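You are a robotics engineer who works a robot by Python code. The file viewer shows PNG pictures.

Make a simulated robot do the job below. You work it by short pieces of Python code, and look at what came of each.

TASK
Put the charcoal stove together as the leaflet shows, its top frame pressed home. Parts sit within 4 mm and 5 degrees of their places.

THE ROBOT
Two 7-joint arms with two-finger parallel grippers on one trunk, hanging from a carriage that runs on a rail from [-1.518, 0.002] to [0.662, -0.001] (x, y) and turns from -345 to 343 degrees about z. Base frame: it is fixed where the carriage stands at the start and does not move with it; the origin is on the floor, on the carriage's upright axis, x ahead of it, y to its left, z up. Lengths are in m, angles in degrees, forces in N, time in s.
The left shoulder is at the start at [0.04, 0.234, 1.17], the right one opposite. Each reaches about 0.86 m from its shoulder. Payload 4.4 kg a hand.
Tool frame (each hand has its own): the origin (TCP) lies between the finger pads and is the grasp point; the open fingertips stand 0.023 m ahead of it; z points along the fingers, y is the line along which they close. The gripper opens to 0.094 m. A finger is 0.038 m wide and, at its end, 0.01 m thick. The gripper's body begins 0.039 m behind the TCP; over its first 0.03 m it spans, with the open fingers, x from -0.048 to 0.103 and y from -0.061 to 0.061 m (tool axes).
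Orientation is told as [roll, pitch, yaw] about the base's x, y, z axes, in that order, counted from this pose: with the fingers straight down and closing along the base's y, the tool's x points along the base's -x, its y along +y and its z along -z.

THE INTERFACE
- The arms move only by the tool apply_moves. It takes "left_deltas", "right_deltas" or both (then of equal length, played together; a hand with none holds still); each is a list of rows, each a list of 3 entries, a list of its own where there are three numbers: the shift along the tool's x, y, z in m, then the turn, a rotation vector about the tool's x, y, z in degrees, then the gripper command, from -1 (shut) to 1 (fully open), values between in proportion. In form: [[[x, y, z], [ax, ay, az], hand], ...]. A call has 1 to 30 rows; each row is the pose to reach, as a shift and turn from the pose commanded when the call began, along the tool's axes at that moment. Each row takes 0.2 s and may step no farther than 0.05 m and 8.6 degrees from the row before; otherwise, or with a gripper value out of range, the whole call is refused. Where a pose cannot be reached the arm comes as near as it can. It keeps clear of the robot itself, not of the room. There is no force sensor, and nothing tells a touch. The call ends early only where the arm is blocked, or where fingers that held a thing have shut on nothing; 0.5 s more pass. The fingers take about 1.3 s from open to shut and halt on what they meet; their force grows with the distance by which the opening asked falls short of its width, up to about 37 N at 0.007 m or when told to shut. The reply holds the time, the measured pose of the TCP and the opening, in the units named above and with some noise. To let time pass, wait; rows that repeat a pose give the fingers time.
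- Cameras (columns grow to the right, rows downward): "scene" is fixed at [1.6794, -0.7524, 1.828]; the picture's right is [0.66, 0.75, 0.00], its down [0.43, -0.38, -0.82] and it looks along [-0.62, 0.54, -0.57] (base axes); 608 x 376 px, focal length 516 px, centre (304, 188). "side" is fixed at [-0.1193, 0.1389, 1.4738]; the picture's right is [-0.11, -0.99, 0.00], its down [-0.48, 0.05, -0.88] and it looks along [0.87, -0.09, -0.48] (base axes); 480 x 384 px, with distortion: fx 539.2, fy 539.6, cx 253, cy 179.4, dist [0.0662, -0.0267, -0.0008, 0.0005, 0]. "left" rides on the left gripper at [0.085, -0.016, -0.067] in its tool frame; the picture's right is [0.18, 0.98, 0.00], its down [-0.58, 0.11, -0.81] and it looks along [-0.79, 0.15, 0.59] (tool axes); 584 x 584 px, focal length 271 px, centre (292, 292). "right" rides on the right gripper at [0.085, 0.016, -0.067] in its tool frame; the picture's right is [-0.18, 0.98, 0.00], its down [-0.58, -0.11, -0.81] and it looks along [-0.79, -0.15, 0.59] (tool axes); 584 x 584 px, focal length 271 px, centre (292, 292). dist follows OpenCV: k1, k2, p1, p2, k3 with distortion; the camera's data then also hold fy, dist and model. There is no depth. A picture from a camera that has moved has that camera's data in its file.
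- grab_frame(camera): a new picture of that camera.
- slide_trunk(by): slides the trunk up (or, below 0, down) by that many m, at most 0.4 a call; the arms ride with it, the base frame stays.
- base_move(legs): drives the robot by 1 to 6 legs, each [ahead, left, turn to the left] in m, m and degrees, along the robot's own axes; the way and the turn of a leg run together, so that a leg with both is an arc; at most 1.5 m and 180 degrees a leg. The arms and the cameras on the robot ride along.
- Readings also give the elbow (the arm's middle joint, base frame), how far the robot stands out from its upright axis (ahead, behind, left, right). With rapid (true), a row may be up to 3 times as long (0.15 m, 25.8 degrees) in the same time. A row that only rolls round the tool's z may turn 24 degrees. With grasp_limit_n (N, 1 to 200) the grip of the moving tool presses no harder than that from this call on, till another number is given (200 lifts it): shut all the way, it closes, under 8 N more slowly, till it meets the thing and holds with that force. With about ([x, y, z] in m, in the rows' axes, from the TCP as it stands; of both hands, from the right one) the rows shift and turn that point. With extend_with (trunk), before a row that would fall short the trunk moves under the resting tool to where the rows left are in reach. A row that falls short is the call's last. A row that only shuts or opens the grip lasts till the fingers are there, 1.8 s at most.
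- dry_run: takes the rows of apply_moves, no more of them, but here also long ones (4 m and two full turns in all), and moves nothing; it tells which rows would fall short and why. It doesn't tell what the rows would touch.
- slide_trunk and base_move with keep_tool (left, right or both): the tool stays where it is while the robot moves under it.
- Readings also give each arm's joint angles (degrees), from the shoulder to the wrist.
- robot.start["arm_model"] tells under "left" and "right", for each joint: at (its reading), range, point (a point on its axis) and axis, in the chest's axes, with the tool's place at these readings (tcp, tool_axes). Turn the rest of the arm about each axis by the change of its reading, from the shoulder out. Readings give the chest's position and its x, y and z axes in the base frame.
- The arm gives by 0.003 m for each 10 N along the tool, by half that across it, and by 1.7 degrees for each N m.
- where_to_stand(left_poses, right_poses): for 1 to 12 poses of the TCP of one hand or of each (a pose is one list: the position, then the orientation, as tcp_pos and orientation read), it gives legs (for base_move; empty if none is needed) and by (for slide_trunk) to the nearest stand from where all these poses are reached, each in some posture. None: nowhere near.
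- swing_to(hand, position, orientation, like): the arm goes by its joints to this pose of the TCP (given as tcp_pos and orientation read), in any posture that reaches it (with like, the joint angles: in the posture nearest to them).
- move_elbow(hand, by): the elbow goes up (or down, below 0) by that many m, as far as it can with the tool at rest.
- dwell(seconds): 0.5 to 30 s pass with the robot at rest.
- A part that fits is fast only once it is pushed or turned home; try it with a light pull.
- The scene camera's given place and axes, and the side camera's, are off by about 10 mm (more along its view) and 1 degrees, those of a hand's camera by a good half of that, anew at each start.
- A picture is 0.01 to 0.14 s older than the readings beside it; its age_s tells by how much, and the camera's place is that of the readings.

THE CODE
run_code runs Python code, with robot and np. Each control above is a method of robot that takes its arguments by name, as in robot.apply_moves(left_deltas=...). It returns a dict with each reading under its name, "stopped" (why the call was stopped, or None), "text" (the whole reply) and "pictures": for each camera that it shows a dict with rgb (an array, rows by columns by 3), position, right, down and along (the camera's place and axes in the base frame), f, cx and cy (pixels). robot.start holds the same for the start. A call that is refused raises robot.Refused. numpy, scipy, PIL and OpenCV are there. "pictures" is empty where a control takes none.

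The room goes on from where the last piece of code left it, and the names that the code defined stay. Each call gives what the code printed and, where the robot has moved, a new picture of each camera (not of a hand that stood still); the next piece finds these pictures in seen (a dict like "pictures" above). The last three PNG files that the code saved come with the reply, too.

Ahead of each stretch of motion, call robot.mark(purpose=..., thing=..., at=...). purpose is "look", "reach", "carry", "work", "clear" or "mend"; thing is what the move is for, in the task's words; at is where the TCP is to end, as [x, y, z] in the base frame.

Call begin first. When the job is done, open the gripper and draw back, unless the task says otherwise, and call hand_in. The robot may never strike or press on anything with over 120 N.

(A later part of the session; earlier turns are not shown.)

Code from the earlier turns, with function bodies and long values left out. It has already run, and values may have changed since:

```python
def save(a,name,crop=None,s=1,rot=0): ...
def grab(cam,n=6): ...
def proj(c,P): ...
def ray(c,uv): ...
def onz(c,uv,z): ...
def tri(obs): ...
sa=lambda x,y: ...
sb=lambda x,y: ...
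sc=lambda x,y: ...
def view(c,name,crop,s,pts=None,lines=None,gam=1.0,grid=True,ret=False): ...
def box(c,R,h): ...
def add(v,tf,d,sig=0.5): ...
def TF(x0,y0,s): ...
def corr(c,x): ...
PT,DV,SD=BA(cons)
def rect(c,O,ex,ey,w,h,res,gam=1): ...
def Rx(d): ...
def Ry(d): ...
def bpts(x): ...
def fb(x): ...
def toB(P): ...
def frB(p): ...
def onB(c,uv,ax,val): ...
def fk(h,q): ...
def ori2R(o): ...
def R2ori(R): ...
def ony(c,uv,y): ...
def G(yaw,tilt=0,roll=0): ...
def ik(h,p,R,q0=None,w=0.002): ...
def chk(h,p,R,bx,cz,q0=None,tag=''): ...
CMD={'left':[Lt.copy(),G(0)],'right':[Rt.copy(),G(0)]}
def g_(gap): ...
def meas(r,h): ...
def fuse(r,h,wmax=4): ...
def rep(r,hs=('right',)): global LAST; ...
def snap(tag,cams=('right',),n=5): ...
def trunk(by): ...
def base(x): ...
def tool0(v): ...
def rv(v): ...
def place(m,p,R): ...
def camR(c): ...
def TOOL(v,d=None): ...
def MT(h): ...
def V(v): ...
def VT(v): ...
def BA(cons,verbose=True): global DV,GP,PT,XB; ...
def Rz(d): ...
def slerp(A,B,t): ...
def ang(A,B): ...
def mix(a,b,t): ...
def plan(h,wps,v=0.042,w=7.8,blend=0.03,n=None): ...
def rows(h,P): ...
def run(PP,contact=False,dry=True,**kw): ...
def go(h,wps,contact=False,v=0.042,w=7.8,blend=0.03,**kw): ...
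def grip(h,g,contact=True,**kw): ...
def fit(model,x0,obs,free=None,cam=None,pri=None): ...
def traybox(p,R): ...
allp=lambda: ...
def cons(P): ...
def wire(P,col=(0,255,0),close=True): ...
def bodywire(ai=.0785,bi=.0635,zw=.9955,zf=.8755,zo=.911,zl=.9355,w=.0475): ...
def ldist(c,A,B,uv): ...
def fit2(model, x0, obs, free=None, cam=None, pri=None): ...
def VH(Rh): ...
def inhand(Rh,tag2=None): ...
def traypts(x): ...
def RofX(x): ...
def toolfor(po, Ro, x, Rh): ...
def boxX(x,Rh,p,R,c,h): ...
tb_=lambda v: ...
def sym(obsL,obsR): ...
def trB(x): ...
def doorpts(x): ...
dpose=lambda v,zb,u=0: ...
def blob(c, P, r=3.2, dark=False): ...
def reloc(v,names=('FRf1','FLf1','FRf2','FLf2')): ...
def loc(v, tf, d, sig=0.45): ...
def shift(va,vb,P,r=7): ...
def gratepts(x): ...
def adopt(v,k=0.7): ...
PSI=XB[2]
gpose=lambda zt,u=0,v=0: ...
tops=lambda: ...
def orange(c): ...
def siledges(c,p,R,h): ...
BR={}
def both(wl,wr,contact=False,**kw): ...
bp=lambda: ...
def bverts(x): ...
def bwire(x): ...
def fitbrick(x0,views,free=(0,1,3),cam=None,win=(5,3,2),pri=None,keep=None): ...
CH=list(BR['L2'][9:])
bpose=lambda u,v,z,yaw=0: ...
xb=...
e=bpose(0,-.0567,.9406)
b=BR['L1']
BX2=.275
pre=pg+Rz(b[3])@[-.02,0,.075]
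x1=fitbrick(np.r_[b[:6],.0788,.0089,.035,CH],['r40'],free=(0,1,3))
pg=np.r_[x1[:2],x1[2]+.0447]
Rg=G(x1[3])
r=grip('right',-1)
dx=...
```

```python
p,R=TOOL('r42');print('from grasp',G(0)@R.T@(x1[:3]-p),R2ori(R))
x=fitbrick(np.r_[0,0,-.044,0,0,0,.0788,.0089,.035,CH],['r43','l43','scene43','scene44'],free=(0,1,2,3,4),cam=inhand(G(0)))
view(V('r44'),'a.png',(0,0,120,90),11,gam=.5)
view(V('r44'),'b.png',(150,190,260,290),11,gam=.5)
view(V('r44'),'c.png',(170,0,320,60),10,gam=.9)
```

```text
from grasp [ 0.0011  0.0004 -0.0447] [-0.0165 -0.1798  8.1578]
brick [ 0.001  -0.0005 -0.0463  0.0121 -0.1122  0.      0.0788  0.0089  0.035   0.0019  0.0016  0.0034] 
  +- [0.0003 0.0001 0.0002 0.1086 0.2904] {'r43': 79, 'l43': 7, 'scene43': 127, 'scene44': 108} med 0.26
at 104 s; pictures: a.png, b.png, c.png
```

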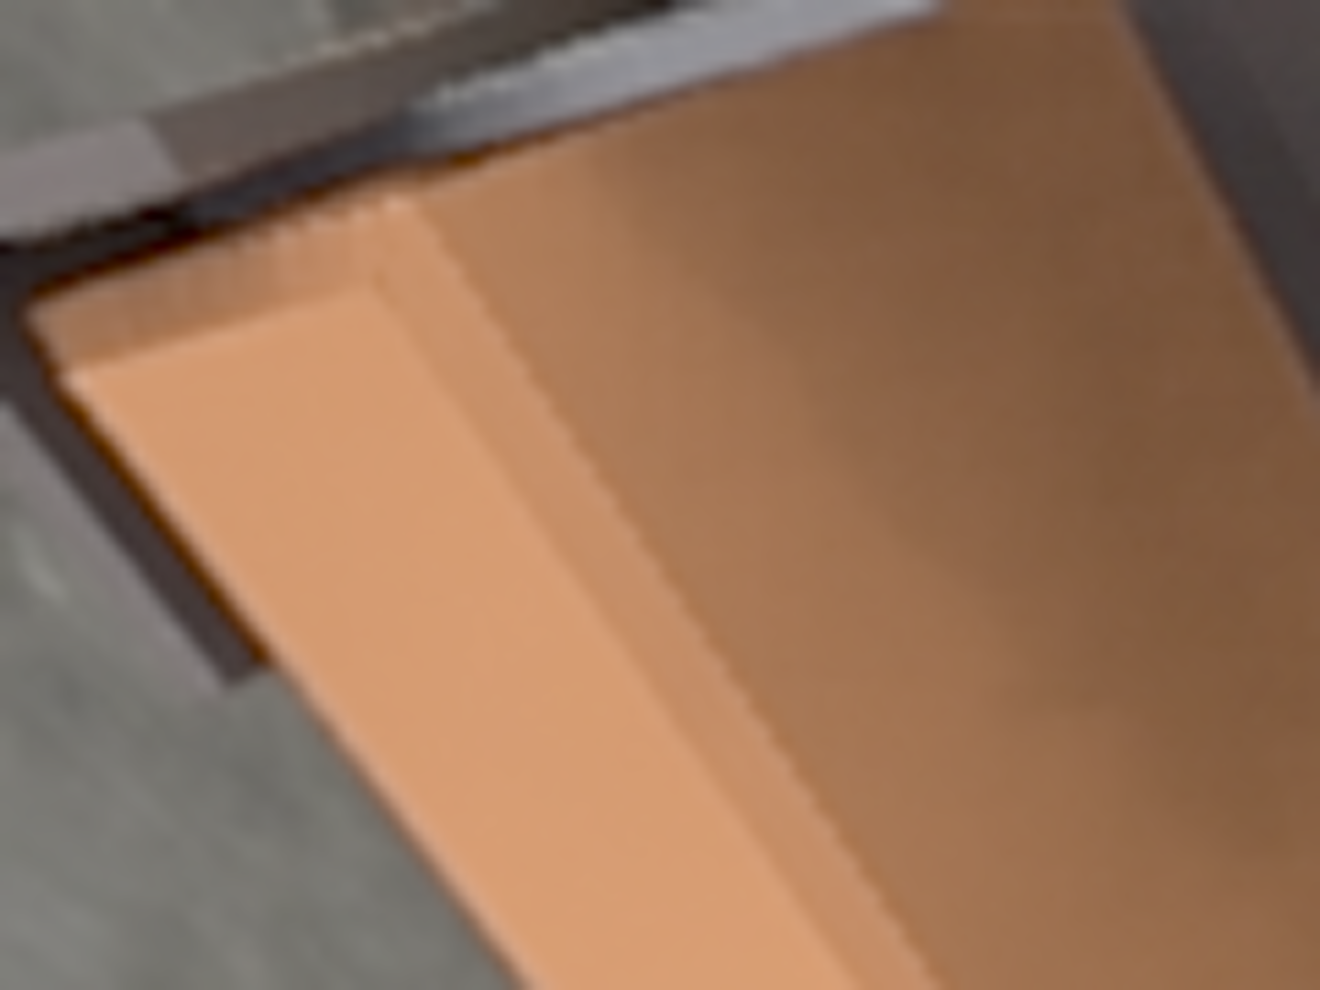

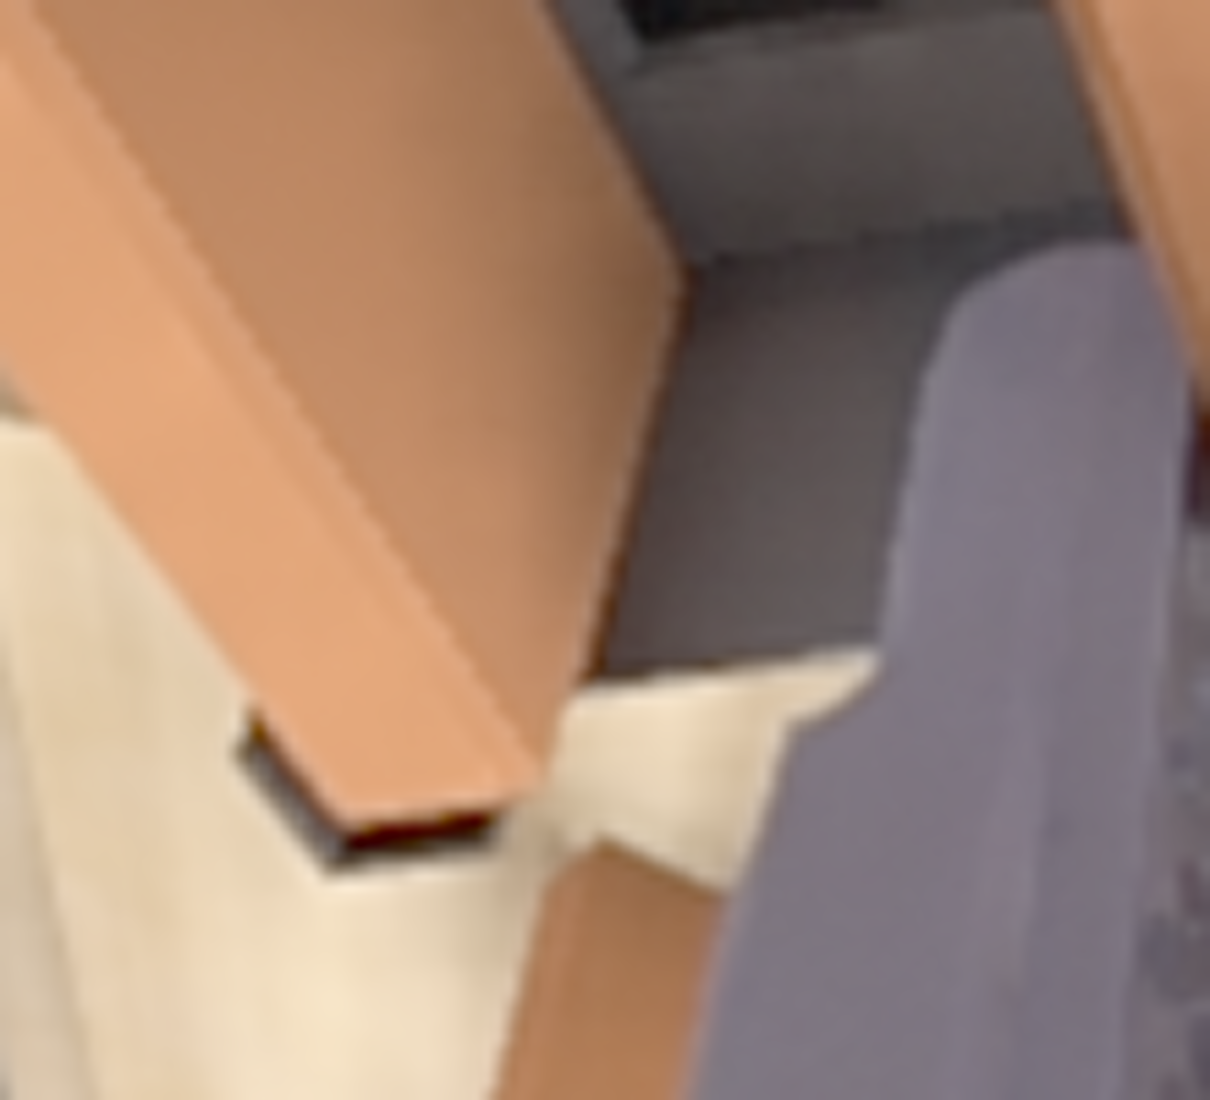

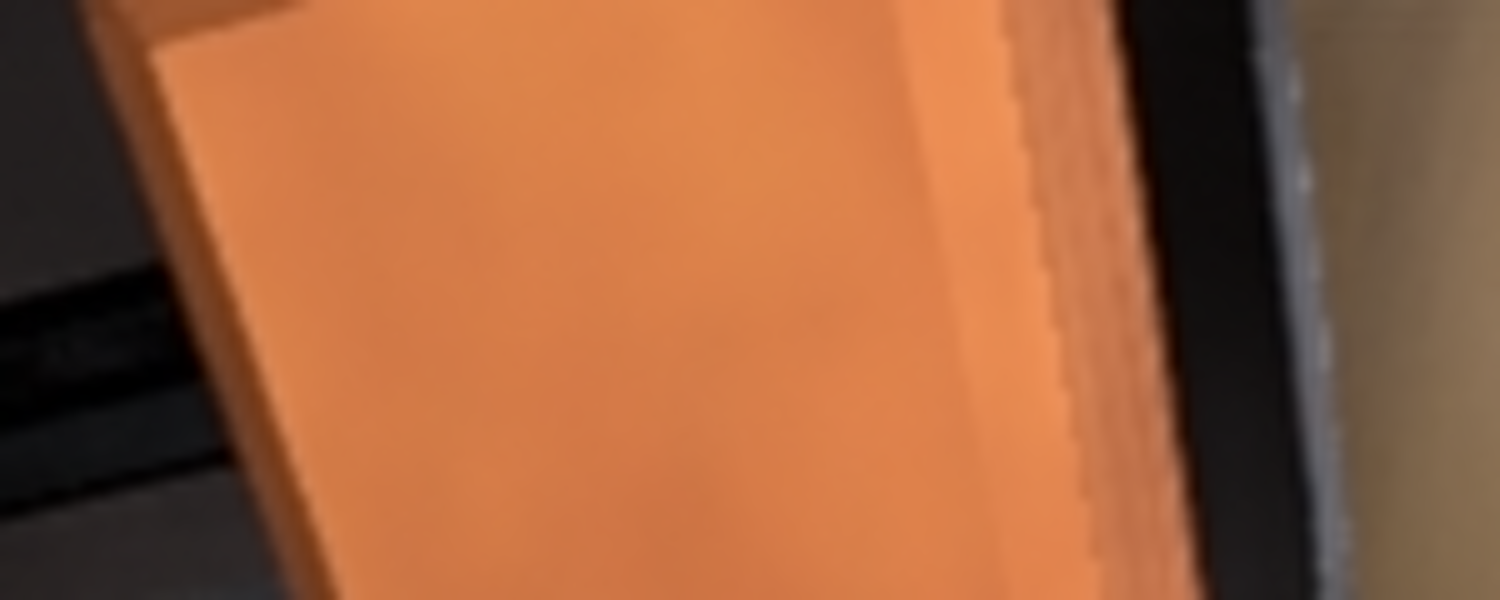

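```python
add('r44',TF(150,190,11),{'B:FRtopu':(228,757),'B:FRtop':(326,880),'B:FRtopv':(503,857)},.45)
loc('r44',TF(0,0,11),{'B:FLtopv':(138,118),'B:FLtopu':(190,703)});c=V('r44')
print('brick1 top',[onB(c,uv,2,1.0105) for uv in(TF(0,0,11)(62,378),TF(0,0,11)(378,285),TF(150,190,11)(345,828))],'shoulder',[onB(c,uv,2,1.0072) for uv in(TF(0,0,11)(22,303),TF(0,0,11)(410,193),TF(150,190,11)(548,780))])
print('back wall',onB(c,TF(170,0,10)(1250,20),2,.9955),'left wall',onB(c,TF(0,0,11)(700,83),2,.9955))
print('held near corner',onz(VH(G(0))('r44'),TF(170,0,10)(152,52),-.0100))
p,R=TOOL('r44');print(toB(p),R2ori(R),toB(CMD['right'][0]))
```

```text
r44 dv [ 0.   0.3 -0.5] [ 0.04  0.01 -0.01] res [ 0.1 -0.1  0.1  0.  -0.4  0.  -0.1 -0.2  0.3  0.2]
brick1 top [array([-0.0776, -0.0629,  1.0105]), array([-0.0775, -0.048 ,  1.0105]), array([ 0.0773, -0.0632,  1.0105])] shoulder [array([-0.0796, -0.0649,  1.0072]), array([-0.0794, -0.0466,  1.0072]), array([ 0.0783, -0.0467,  1.0072])]
back wall [-0.0621  0.0647  0.9955] left wall [-0.0797 -0.0396  0.9955]
held near corner [-0.0762 -0.0073 -0.01  ]
[-0.0015  0.0517  1.1081] [ 0.0401 -0.0893 25.5751] [-0.0024  0.0513  1.1086]
at 104 s; pictures: none, as the robot has not moved
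```

```python
adopt('r44',.9);xh=np.array([.0011,0,-.0800,0,.1,0])
r=run({'right':[bpose(0,.0525,z) for z in(1.024,1.016,1.009,1.003,.998,.994,.990,.986)]},contact=True);snap('45')
p,R=TOOL('r45');print(toB(p),R2ori(R))
if abs(p[2]-CMD['right'][0][2])<.002 and ang(R,CMD['right'][1])<.9:
    r=run({'right':[bpose(0,v,z) for v,z in((.0525,.981),(.0527,.973),(.053,.965),(.0535,.957),(.054,.950),(.055,.945),(.0558,.9425),(.0563,.9415),(.0563,.9404))]},contact=True);snap('46',('right','left','scene'))
    p,R=TOOL('r46');print(toB(p),R2ori(R))
    xb2=np.r_[frB([0,.0557,.9405+.035]),PSI,0,0,.079,.009,.035,CH]
    view(V('r46'),'a.png',(0,0,584,380),2.7,gam=.6,lines=bodywire(.0795,.0645)[:4],pts=tops())
```

```text
t 106.0 stopped None base [0.16, -0.0004, 0.4] chest [0.1598, -0.0013, 1.3876]
  right [0.4404 0.0261 1.0662] [0.0, -0.2, 25.7] gap 0.0175 dmm [-0.   0.9  0.2] ddeg [ 0.04 -0.09  0.14] 
    q [80.2, 9.0, -111.3, 123.7, 68.8, -76.9, 93.6] elb [0.5676, -0.2627, 1.3146]
["right joints allow a turn about the tool's z of: [100.0, -280.0]"]
[-0.0015  0.0535  1.0665] [ 0.0107 -0.0972 25.6972]
t 108.5 stopped None base [0.16, -0.0004, 0.4] chest [0.1595, -0.0006, 1.387]
  right [0.4382 0.0289 1.0206] [0.0, -0.2, 25.5] gap 0.0175 dmm [-0.6  0.2  0.2] ddeg [ 0.04 -0.09 -0.06] 
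    q [76.2, 7.9, -115.3, 119.3, 63.7, -74.3, 93.0] elb [0.5606, -0.2569, 1.2823]
["right joints allow a turn about the tool's z of: [110.0, -290.0]"]
[-0.0017  0.0564  1.0209] [-0.0074 -0.2107 25.54  ]
at 109 s; pictures: scene, right, side, a.png
```

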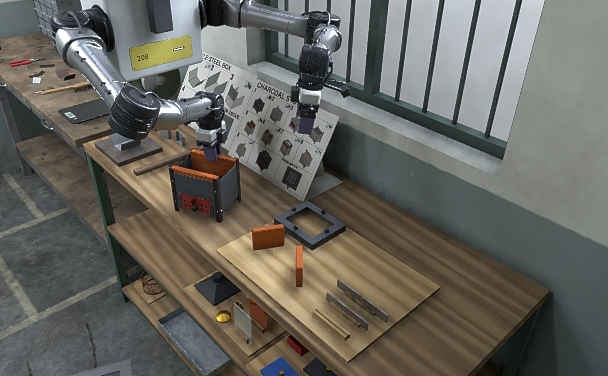

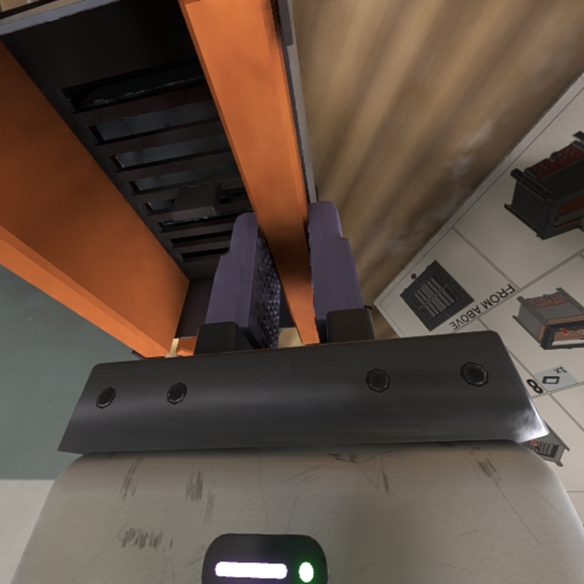

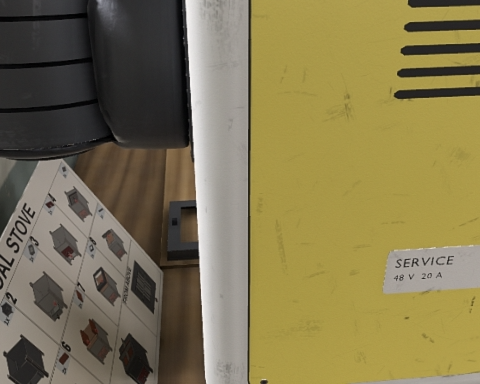

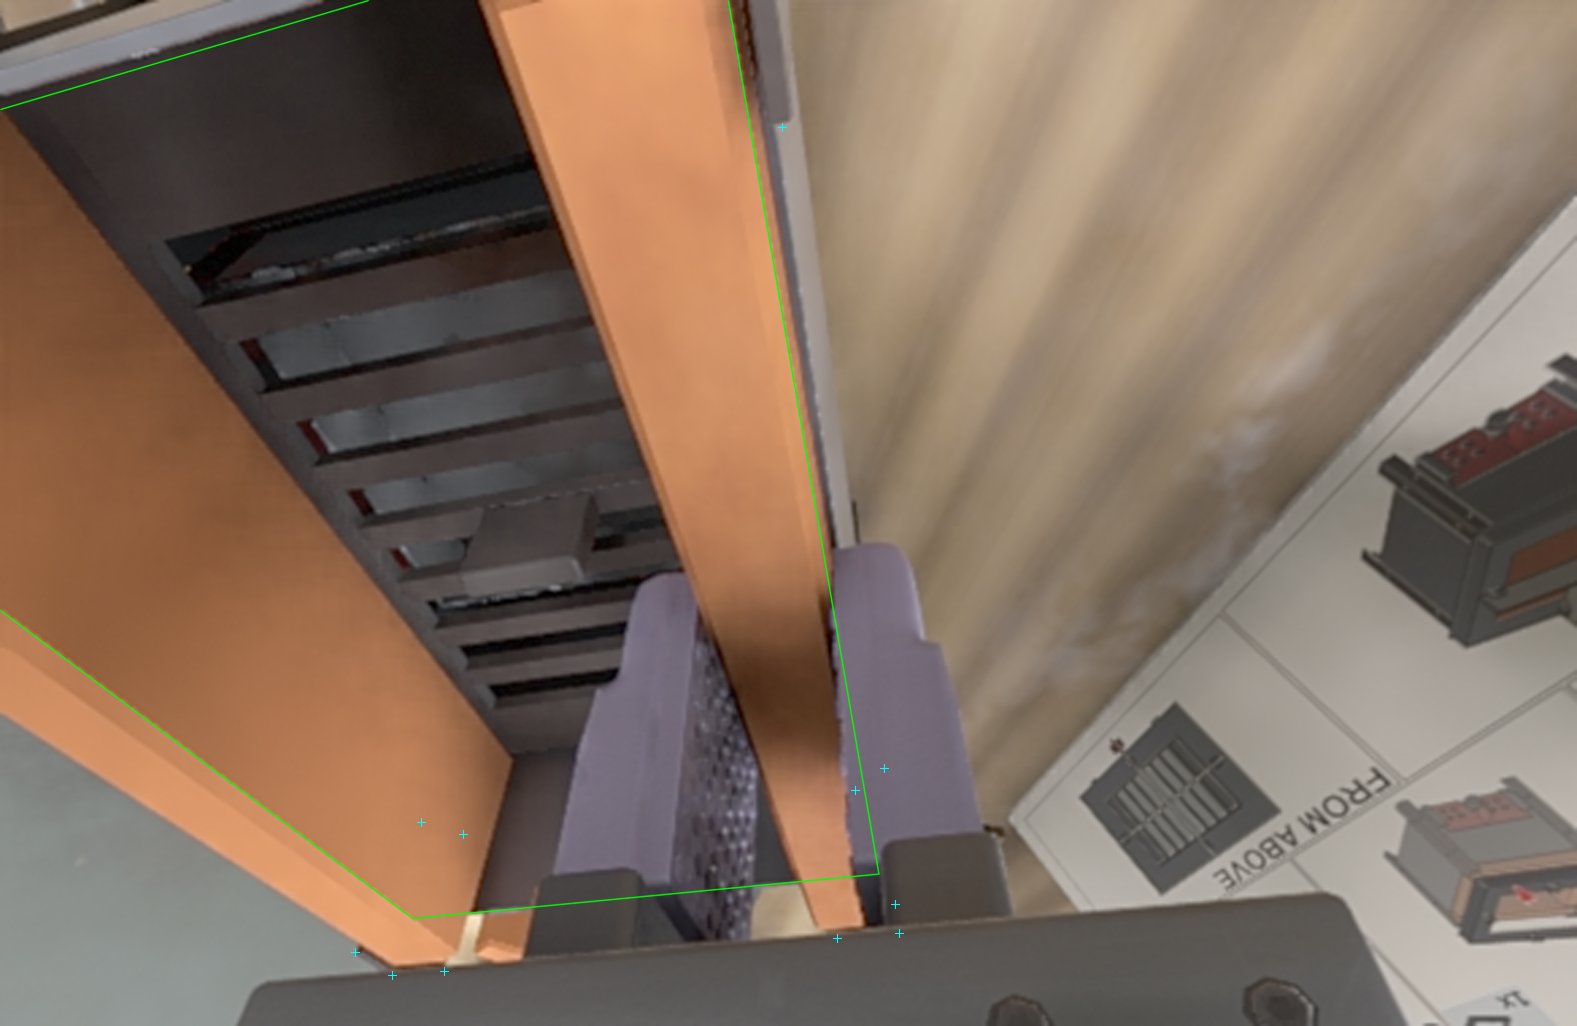

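```python
q0=LAST['right_joint angles']
chk('right',frB([-.067,0,1.105]),G(PSI+90),.16,1.388,q0,tag='left hi')
for bx in(.25,.29):
    chk('right',frB([.067,0,1.105]),G(PSI+90),bx,1.388,q0,tag='right hi');chk('right',frB([0,-.058,1.06]),G(PSI),bx,1.388,q0,tag='frame');chk('right',[.772,.081,.895],G(0),bx,1.388,q0,tag='framepick')
b=BR['S1'];pg=np.r_[b[:2],.94];Rg=G(b[3]);pre=pg+Rz(b[3])@[-.015,0,.07];chk('right',pg,Rg,.16,1.388,q0,tag='S1')
robot.mark(purpose='clear',thing='second long brick',at=(CMD['right'][0]+[0,0,.045]).tolist())
grip('right',g_(.032));snap('47')
robot.mark(purpose='reach',thing='short brick',at=pg.tolist())
go('right',[(CMD['right'][0]+[0,0,.045],None,None,.02),([.62,-.03,1.062],G(50),g_(.05)),(pre,Rg,g_(.06))],blend=.018);snap('48',('right','left','scene'))
for n in('FRf2','FRs1','FLf2','FLf1'): print(n,shift('scene','scene48',PT['B:'+n],3))
for n in('FRs2','FRs1','BRs1'): print(n,shift('l44','l48',PT['B:'+n],4))
x1=fitbrick(np.r_[b[:2],.8950,b[3:6],.045,.0089,.035,CH],['r48'],free=(0,1,3,6))
view(V('r48'),'a.png',(0,0,584,380),2.7,gam=.8,lines=bwire(x1),pts=allp())
```

```text
left hi 0.16 1.388 [  98.   11. -125.  140.   69.  -63.   16.] err 0.00 elbow [ 0.57 -0.28  1.42]
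right hi 0.25 1.388 [  93.    8. -116.  130.   75.  -68.    8.] err 0.00 elbow [ 0.67 -0.26  1.4 ]
frame 0.25 1.388 [  80.   22. -119.  139.   58.  -77.   98.] err 0.00 elbow [ 0.64 -0.35  1.31]
framepick 0.25 1.388 [  62.   -7. -106.   48.   76.  -63.   63.] err 0.00 elbow [ 0.61 -0.16  1.21]
right hi 0.29 1.388 [  94.    4. -118.  134.   73.  -68.   17.] err 0.00 elbow [ 0.71 -0.23  1.4 ]
frame 0.29 1.388 [  77.   19. -120.  144.   54.  -81.  105.] err 0.00 elbow [ 0.68 -0.33  1.29]
framepick 0.29 1.388 [  63.   -3. -109.   61.   73.  -63.   73.] err 0.00 elbow [ 0.66 -0.18  1.21]
S1 0.16 1.388 [  68.    2. -103.   47.   83.  -65.  -13.] err 0.00 elbow [ 0.55 -0.22  1.24]
t 109.5 stopped None base [0.16, -0.0004, 0.4] chest [0.1595, -0.0006, 1.387]
  right [0.4382 0.0289 1.0206] [0.0, -0.2, 25.5] gap 0.0317 dmm [-0.6  0.2  0.2] ddeg [ 0.04 -0.09 -0.06] 
    q [76.2, 7.9, -115.3, 119.3, 63.7, -74.3, 93.0] elb [0.5606, -0.2569, 1.2823]
["right joints allow a turn about the tool's z of: [110.0, -290.0]"]
t 112.4 stopped None base [0.16, -0.0004, 0.4] chest [0.1595, -0.0006, 1.3865]
  right [ 0.7575 -0.0286  1.0082] [0.0, 0.0, 61.9] gap 0.0592 dmm [ 2.2 -0.1 -1.8] ddeg [ 0.    0.   -0.07] 
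    q [79.0, 8.5, -110.0, 62.9, 89.9, -65.9, -5.4] elb [0.5672, -0.2589, 1.305]
["right joints allow a turn about the tool's z of: [180.0, -160.0]"]
FRf2 [0.  0.1]
FRs1 [0. 0.]
FLf2 [0. 0.]
FLf1 [0. 0.]
FRs2 [0. 0.]
FRs1 [0.  0.1]
BRs1 [0.4 0. ]
brick [ 0.7647 -0.0146  0.895  61.9616  0.      0.      0.0458  0.0089  0.035   0.0019  0.0016  0.0034] 
  +- [0.0001 0.0002 0.1063 0.0003] {'r48': 111} med 0.15
at 112 s; pictures: scene, right, side, a.png
```

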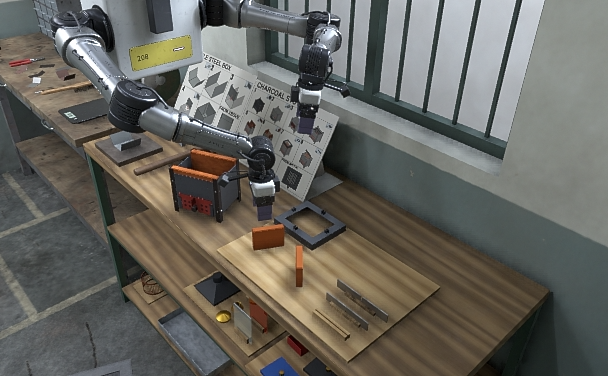

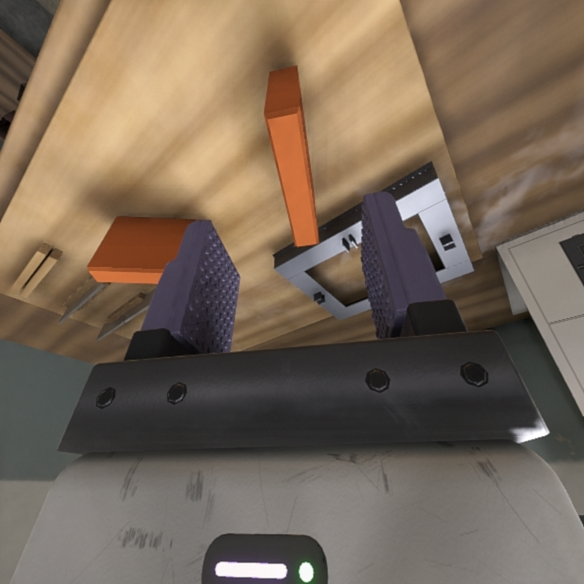

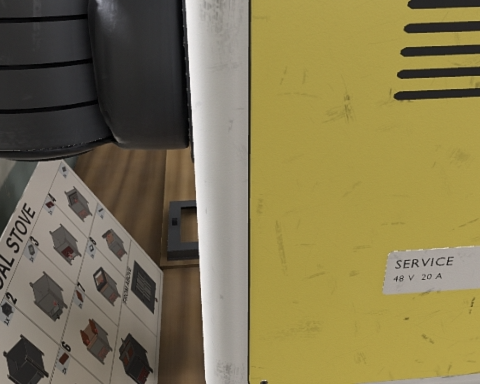

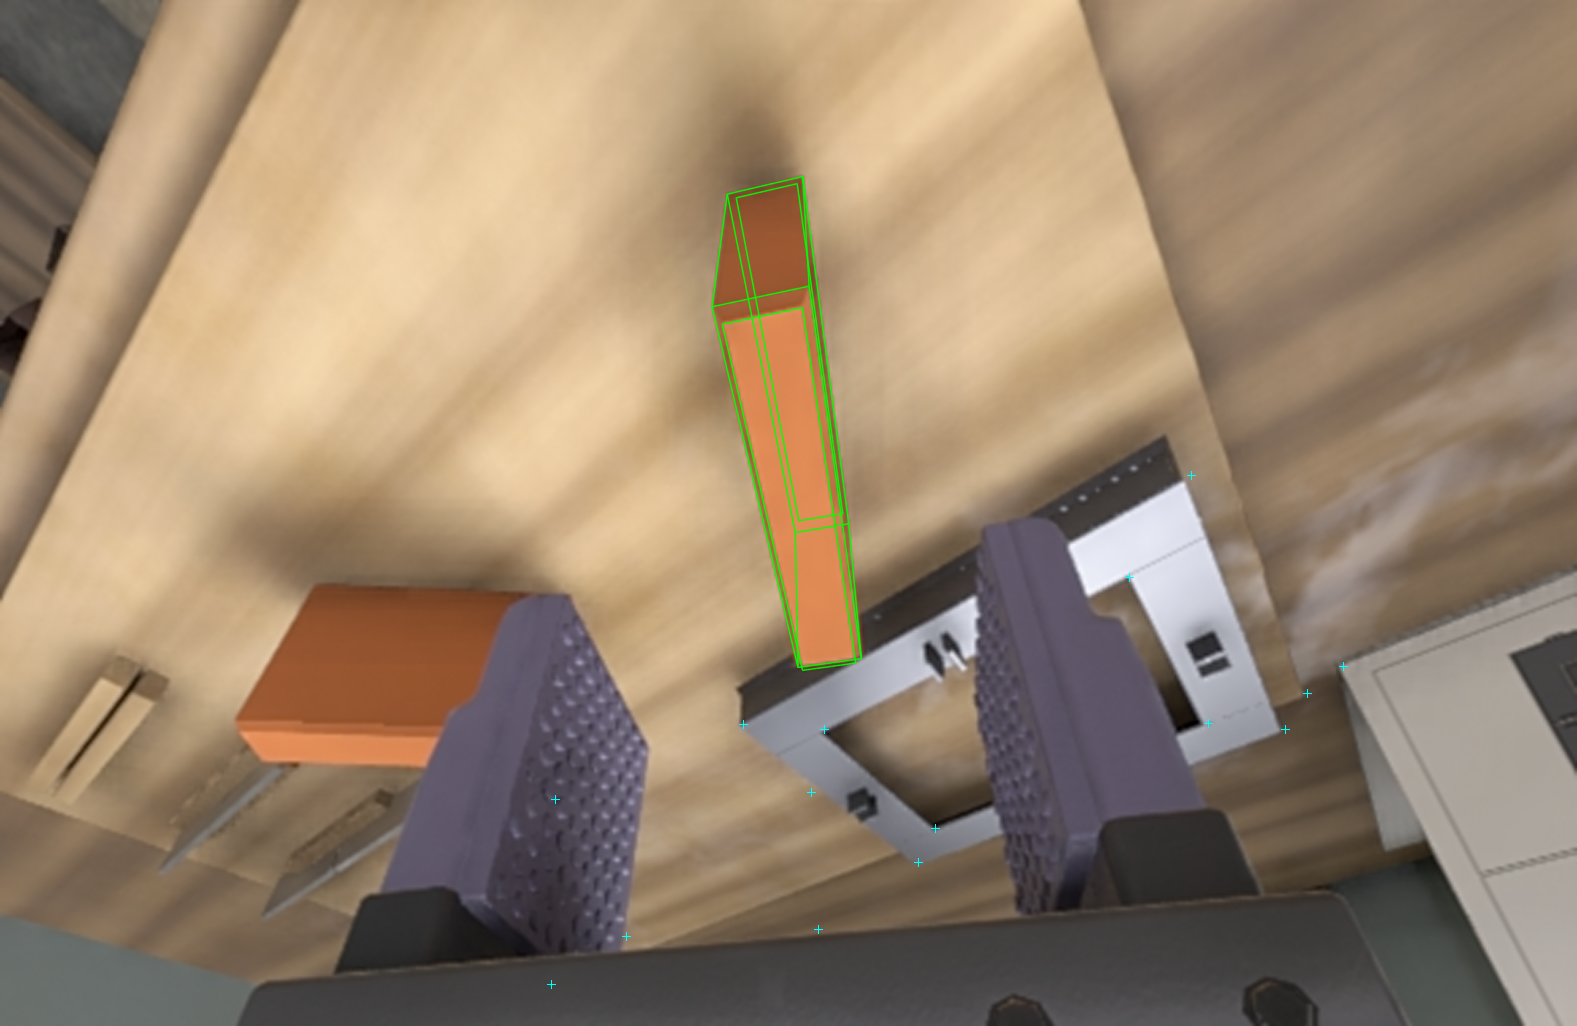

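```python
loc('r48',TF(0,0,2.7),{'fNR':(1185,481),'fFR':(741,726),'fiFR':(821,732),'fiFL':(932,829),'fNL':(1281,731),'fiNL':(1204,724),'lfC':(1339,667)},.6)
x1=fitbrick(x1,['r48'],free=(0,1,3,6));adopt('r48',1);pg=np.r_[x1[:2],x1[2]+.0447];Rg=G(x1[3])
go('right',[(pg+[0,0,.025],Rg,g_(.042),.03),(pg,Rg,g_(.034),.013)],blend=.012)
r=grip('right',-1);snap('49')
if 0.014<r['right_finger_gap']<0.021:
    robot.mark(purpose='carry',thing='short brick',at=frB([-.0705,0,1.021]).tolist())
    go('right',[(pg+[0,0,.03],None,None,.015),(pg+[-.02,-.02,.10],G(70),None,.035),([.62,-.06,1.112],G(95)),(frB([-.066,0,1.106]),G(PSI+90))],blend=.03);snap('50',('right','left','scene'))
    view(V('r50'),'a.png',(0,0,584,380),2.7,gam=.6,lines=bodywire(.0795,.0645)[:4],pts=tops())
    p,R=TOOL('r49');print('from grasp',G(0)@R.T@(x1[:3]-p),R2ori(R))
```

```text
r48 dv [-1.3 -0.2 -0. ] [0.04 0.08 0.04] res [ 0.4 -0.8 -0.  -0.1  0.2 -0.2  0.4  0.2 -0.3  0.1  0.1  0.2 -0.1  0.5]
brick [ 0.7633 -0.0147  0.895  62.0126  0.      0.      0.0457  0.0089  0.035   0.0019  0.0016  0.0034] 
  +- [0.0001 0.0002 0.1049 0.0003] {'r48': 111} med 0.13
t 113.8 stopped None base [0.16, -0.0004, 0.4] chest [0.1595, -0.0006, 1.3865]
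  right [ 0.7614 -0.0136  0.9404] [-0.3, 0.1, 61.9] gap 0.0349 dmm [-1.9  1.1  0.7] ddeg [-0.23 -0.22 -0.11] 
    q [70.7, 1.4, -109.4, 47.1, 88.0, -62.7, -12.1] elb [0.5511, -0.214, 1.254]
["right joints allow a turn about the tool's z of: [180.0, -160.0]"]
t 114.7 stopped None base [0.16, -0.0004, 0.4] chest [0.1595, -0.0006, 1.3865]
  right [ 0.7615 -0.0137  0.9404] [-0.3, 0.1, 61.9] gap 0.0178 dmm [-1.4  0.8  0.6] ddeg [-0.18 -0.17 -0.09] 
    q [70.7, 1.4, -109.4, 47.1, 88.0, -62.7, -12.1] elb [0.5511, -0.214, 1.254]
["right joints allow a turn about the tool's z of: [180.0, -160.0]"]
t 118.0 stopped None base [0.16, -0.0004, 0.4] chest [0.1595, -0.0006, 1.3865]
  right [ 0.4043 -0.0494  1.1053] [-0.1, -0.2, 115.5] gap 0.0172 dmm [-0.4  0.7 -0.7] ddeg [ 0.22 -0.   -0.06] 
    q [88.7, 17.1, -115.7, 140.4, 68.4, -74.6, 11.3] elb [0.564, -0.3184, 1.3634]
["right joints allow a turn about the tool's z of: [180.0, -220.0]"]
from grasp [ 0.0001 -0.0008 -0.0455] [-0.3194  0.0897 61.9722]
at 118 s; pictures: scene, right, side, a.png
```

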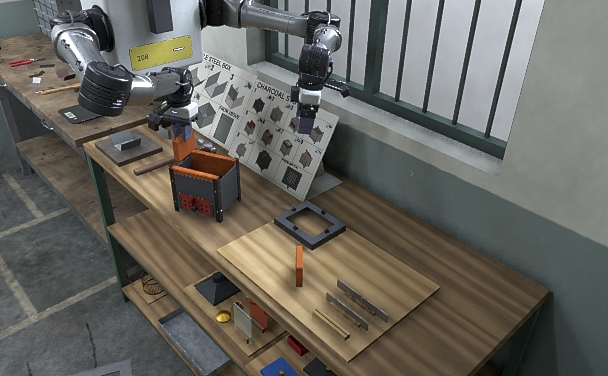

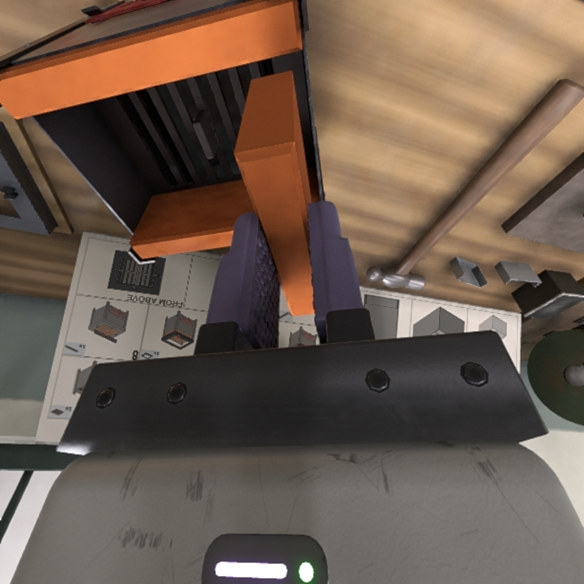

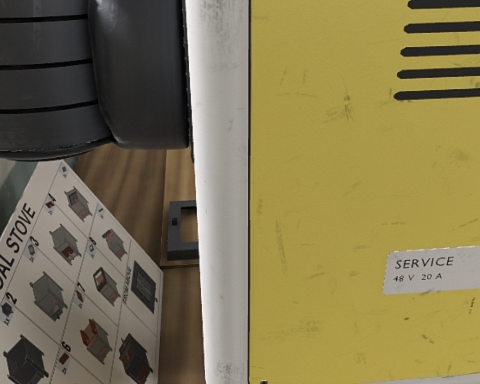

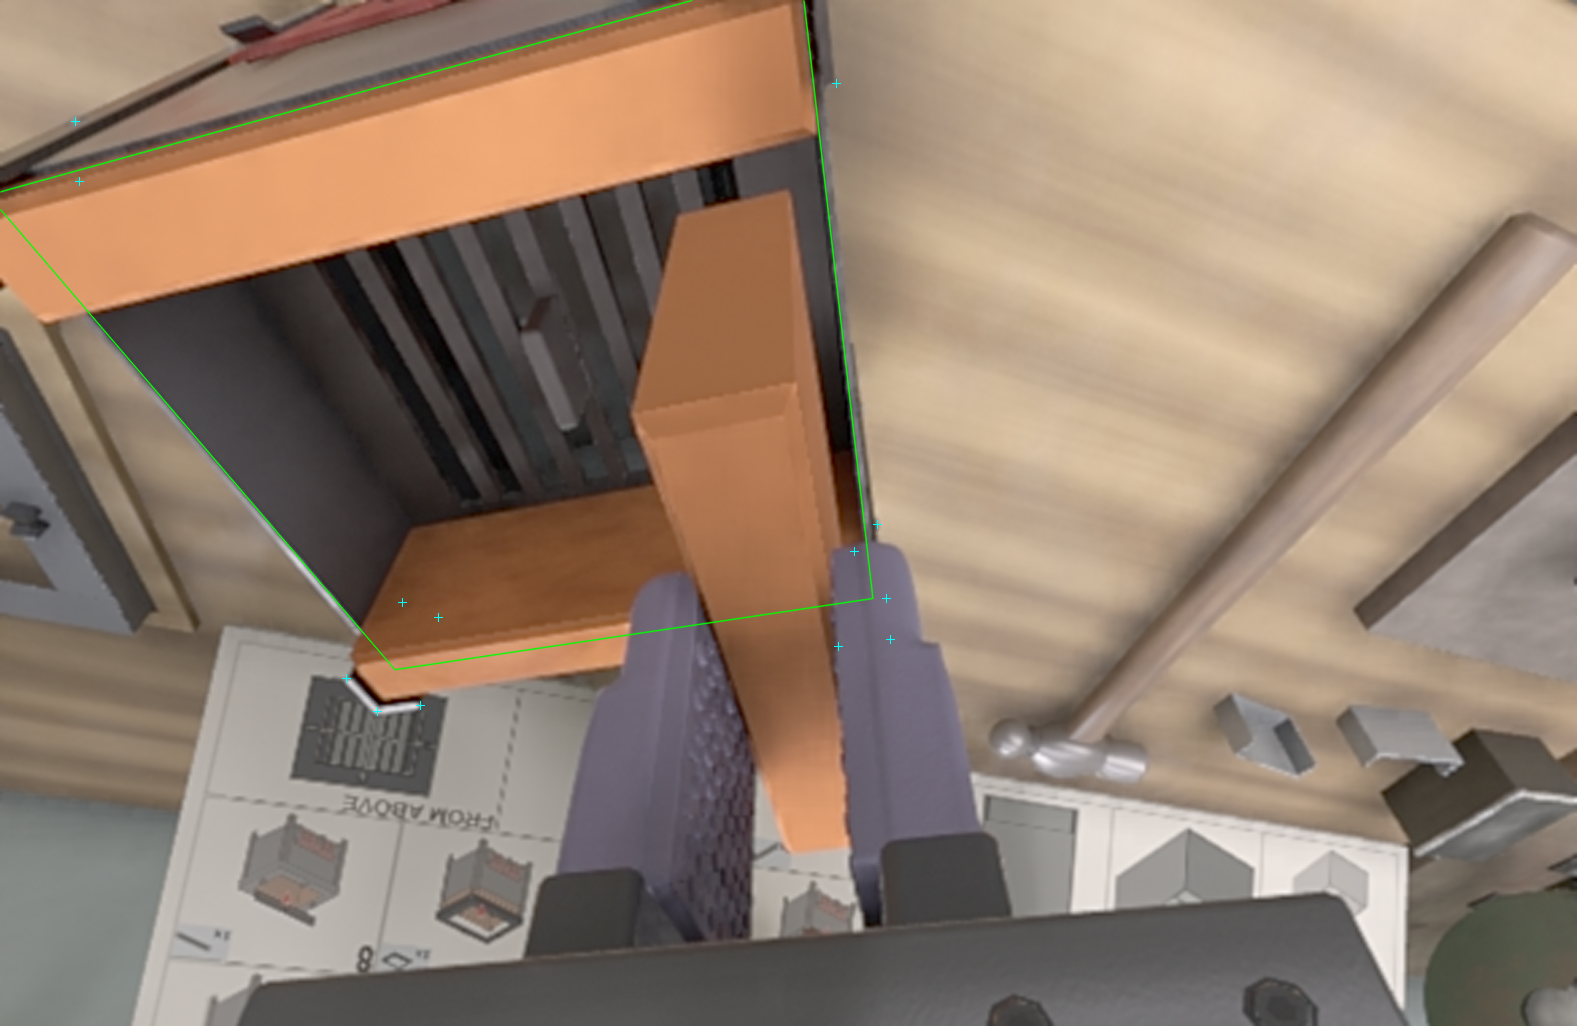

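```python
t=TF(0,0,2.7);bm=lambda x:{str(i):p for i,p in enumerate(bverts(x))}
xs=fit2(bm,np.r_[0,0,-.045,0,0,0,.0455,.0089,.035,.0015,.0015,.0032],[('r50',t,[('10',(631,414)),('9',(797,381)),('2',(678,215)),('1',(790,190)),('15',(788,853))])],free=(0,1,2,4,5),cam=VH(G(0)))
loc('r50',t,{'B:BRtop':(376,715),'B:BRtopu':(420,708),'B:BRtopv':(343,681),'B:FLtopv':(834,84)},.6);c=V('r50')
print('front inner',[onB(c,t(*q),2,1.0072) for q in((60,320),(400,238),(800,136))],'back inner low',[onB(c,t(*q),2,.9437) for q in((416,527),(645,487))],'back outer top',[onB(c,t(*q),2,1.0105) for q in((440,690),(610,669))])
print('front wall',[onB(c,t(*q),2,.9955) for q in((200,135),(600,25))])
p,R=TOOL('r50');print(toB(p),R2ori(R),toB(CMD['right'][0]))
```

```text
fit [ 0.0002 -0.0003 -0.0462  0.      0.1687 -0.1261  0.0455  0.0089  0.035   0.0015  0.0015  0.0032] 
 +- [0.0001 0.0001 0.0003 0.0992 0.1287] 
 res [ 0.7 -0.3 -1.5  0.3  0.6 -0.1 -0.6 -0.3  1.5  0.5]
r50 dv [-0.2  0.  -0.7] [-0.05  0.05 -0.05] res [-0.1 -0.5 -0.5 -0.1  0.6 -0.1  0.1  0.2]
front inner [array([ 0.0748, -0.0466,  1.0072]), array([-0.0007, -0.0464,  1.0072]), array([-0.0766, -0.0469,  1.0072])] back inner low [array([0.0757, 0.0452, 0.9437]), array([-0.0086,  0.0457,  0.9437])] back outer top [array([0.0565, 0.0618, 1.0105]), array([0.001 , 0.0633, 1.0105])]
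front wall [array([ 0.0313, -0.0648,  0.9955]), array([-0.0458, -0.0646,  0.9955])]
[-0.0655 -0.      1.1051] [ -0.0048  -0.1616 115.4767] [-0.066   0.0002  1.1059]
at 118 s; pictures: none, as the robot has not moved
```

```python
adopt('r50',.8);xh=np.array([.0001,0,-.0807,0,.05,0])
def shortin(s,tag):
    r=run({'right':[bpose(s*.067,-.0003,z,90) for z in(1.021,1.016,1.012,1.008,1.004,1.000)]},contact=True);snap(tag)
    p,R=TOOL('r'+tag);print(toB(p),R2ori(R))
    if abs(p[2]-CMD['right'][0][2])<.002 and ang(R,CMD['right'][1])<.9:
        r=run({'right':[bpose(s*u,-.0003,z,90) for u,z in((.067,.996),(.067,.990),(.0672,.983),(.0675,.975),(.068,.966),(.0685,.957),(.069,.950),(.0697,.945),(.0702,.942),(.0704,.9402))]},contact=True)
        t2_=str(int(tag)+1);snap(t2_,('right','left','scene'));p,R=TOOL('r'+t2_);print(toB(p),R2ori(R))
        view(V('r'+t2_),'a.png',(0,0,584,380),2.7,gam=.6,lines=bodywire(.0795,.0645)[:4],pts=tops())
shortin(-1,'51')
```

```text
t 119.4 stopped None base [0.16, -0.0004, 0.4] chest [0.1594, -0.0005, 1.3865]
  right [ 0.4032 -0.0497  1.0815] [0.0, -0.2, 115.5] gap 0.0172 dmm [-0.8  1.2  0.8] ddeg [ 0.14  0.06 -0.06] 
    q [85.9, 16.9, -118.3, 138.7, 64.4, -74.0, 11.2] elb [0.5665, -0.3169, 1.3449]
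["right joints allow a turn about the tool's z of: [180.0, -210.0]"]
[-0.0667  0.0006  1.0813] [  0.0145  -0.2176 115.5101]
t 121.7 stopped None base [0.16, -0.0004, 0.4] chest [0.1589, -0.0, 1.3873]
  right [ 0.3999 -0.0508  1.02  ] [0.2, 0.1, 115.4] gap 0.0172 dmm [-1.   1.6 -0.9] ddeg [-0.22  0.12 -0.16] 
    q [79.5, 15.8, -124.5, 132.9, 55.8, -71.6, 10.9] elb [0.5591, -0.3106, 1.3038]
["right joints allow a turn about the tool's z of: [200.0, -210.0]"]
[-0.0703  0.0003  1.021 ] [  0.1794   0.1652 115.4774]
at 122 s; pictures: scene, right, side, a.png
```

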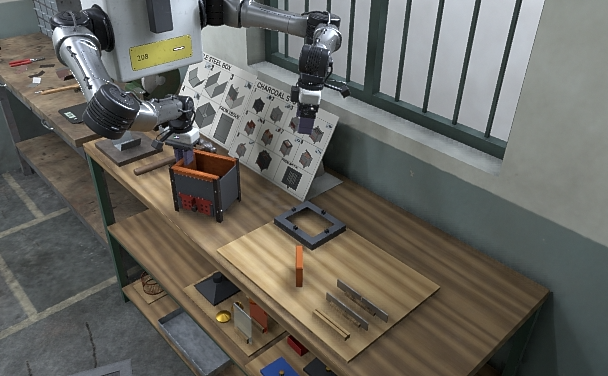

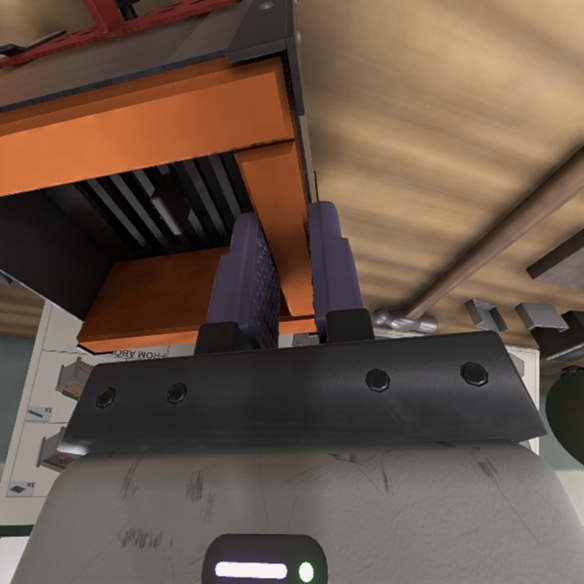

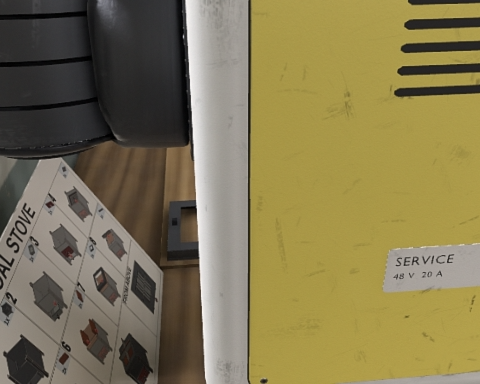

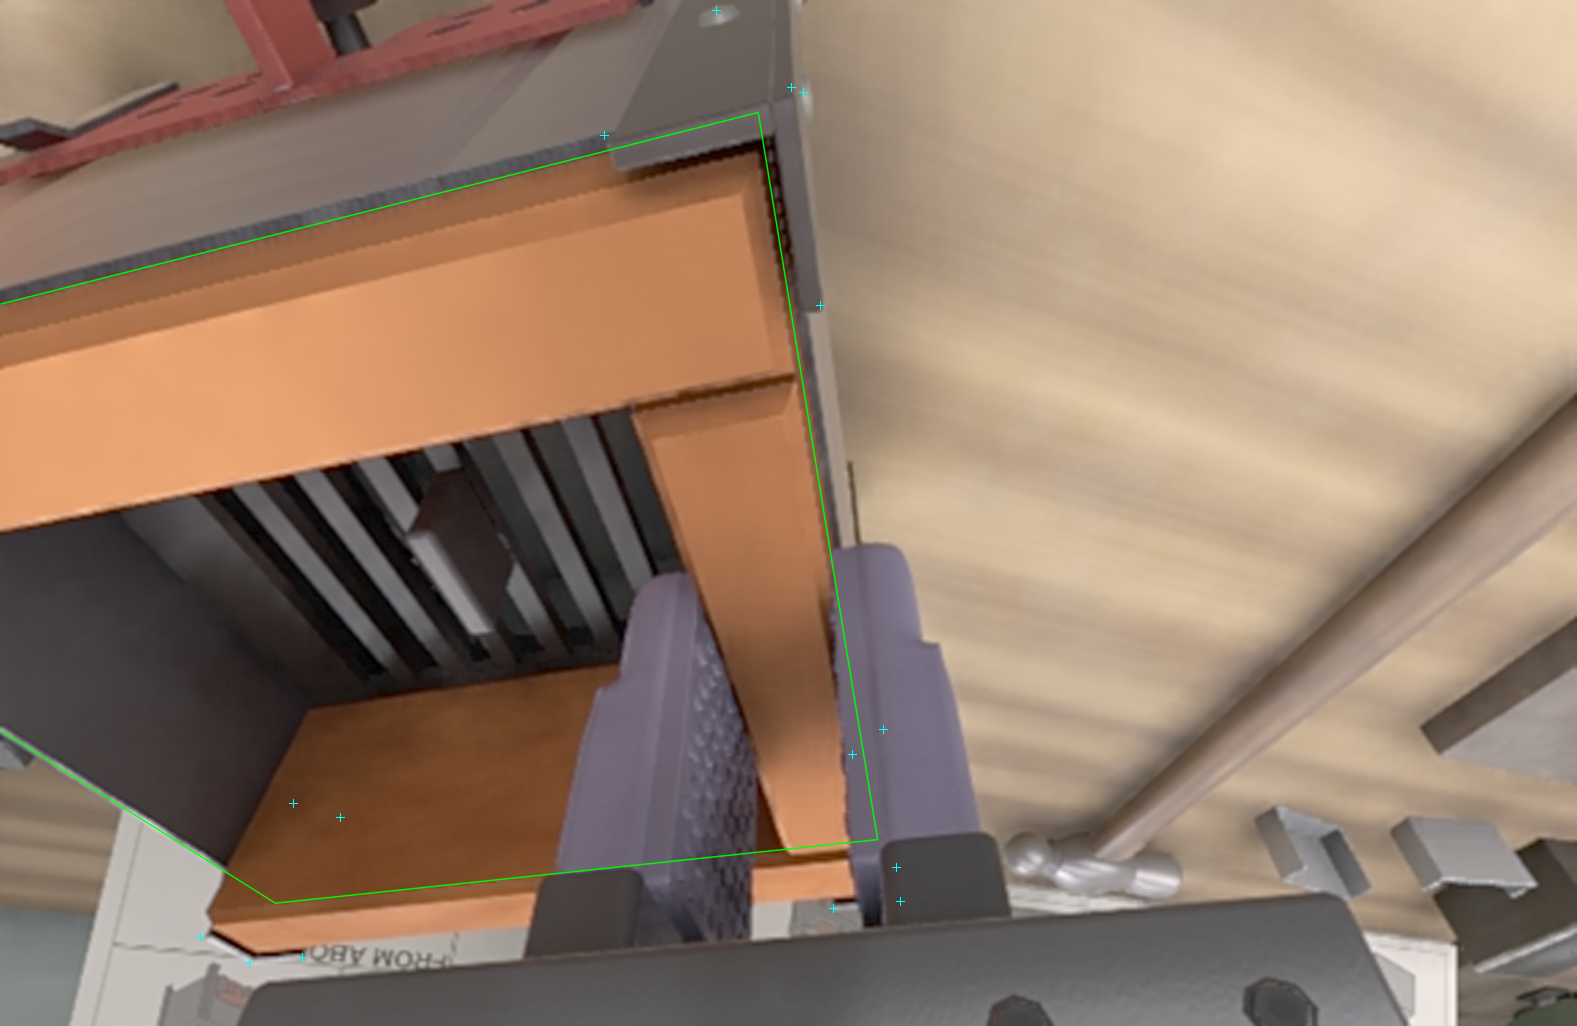

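```python
b=BR['S2'];pg=np.r_[b[:2],.94];Rg=G(b[3]);pre=pg+Rz(b[3])@[-.012,0,.07];BX2=.30;dx=np.array([BX2-.1593,0,0])
robot.mark(purpose='clear',thing='short brick',at=(CMD['right'][0]+[0,0,.045]).tolist())
grip('right',g_(.032));snap('53')
robot.mark(purpose='reach',thing='second short brick',at=pg.tolist())
go('right',[(CMD['right'][0]+[0,0,.045],None,None,.02),([.64,-.05,1.062],G(130),g_(.05)),(pre-dx,Rg,g_(.06))],blend=.018);snap('54',('right','left'))
base(BX2);snap('55',('right','left','scene','side'))
for n in('FRf2','FRs1','FLf2','FLf1'): print(n,shift('scene','scene55',PT['B:'+n],3))
for n in('BRf1','BLf2','BLs2','FLs2','FLs1'): print(n,shift('side2','side55',PT['B:'+n],4))
x1=fitbrick(np.r_[b[:2],.8947,b[3:6],.0455,.0089,.035,CH],['r55'],free=(0,1,3,6))
view(V('r55'),'a.png',(0,0,584,380),2.7,gam=.8,lines=bwire(x1),pts=allp())
view(V('side55'),'b.png',(245,234,415,384),7,gam=.7)
```

```text
t 122.5 stopped None base [0.16, -0.0004, 0.4] chest [0.1589, -0.0, 1.3873]
  right [ 0.3998 -0.0508  1.02  ] [0.2, 0.1, 115.4] gap 0.0322 dmm [-1.1  1.6 -0.9] ddeg [-0.22  0.12 -0.16] 
    q [79.5, 15.8, -124.5, 132.9, 55.8, -71.6, 10.8] elb [0.5591, -0.3106, 1.3038]
["right joints allow a turn about the tool's z of: [200.0, -210.0]"]
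t 125.6 stopped None base [0.16, -0.0004, 0.4] chest [0.1594, -0.001, 1.3871]
  right [ 0.779  -0.0403  1.0107] [0.3, 0.3, 138.2] gap 0.0602 dmm [-1.1 -0.6  0.7] ddeg [-0.42 -0.02  0.1 ] 
    q [80.2, 6.5, -113.2, 56.0, 95.3, -64.7, -87.5] elb [0.5678, -0.2457, 1.3119]
["right joints allow a turn about the tool's z of: [260.0, -80.0]"]
t 127.3 stopped None base [0.2979, 0.0019, 0.2] chest [0.2993, -0.0001, 1.3861]
  left [0.8699 0.1485 1.2098] [0.0, -8.0, -130.0] gap 0.0935 dmm [-1.9 -0.6  0.3] ddeg [-0.  0. -0.] 
    q [83.3, 32.4, -82.3, 87.0, 91.9, -91.8, -75.9] elb [0.6698, 0.4108, 1.3515]
  right [ 0.9181 -0.0396  1.0104] [0.2, 0.4, 138.1] gap 0.0602 dmm [-2.4  0.2  0.3] ddeg [-0.33 -0.16 -0.02] 
    q [80.2, 6.5, -113.3, 56.2, 95.1, -64.6, -87.3] elb [0.7069, -0.2487, 1.3111]
FRf2 [0. 0.]
FRs1 [0. 0.]
FLf2 [0. 0.]
FLf1 [0. 0.]
BRf1 [0. 0.]
BLf2 [0.1 0. ]
BLs2 [0. 0.]
FLs2 [0. 0.]
FLs1 [0.  0.1]
brick [  0.9127  -0.0313   0.8947 138.0618   0.       0.       0.045    0.0089   0.035    0.0019   0.0016   0.0034] 
  +- [0.0002 0.0002 0.1016 0.0002] {'r55': 109} med 0.15
at 127 s; pictures: scene, right, left, side, a.png, b.png
```

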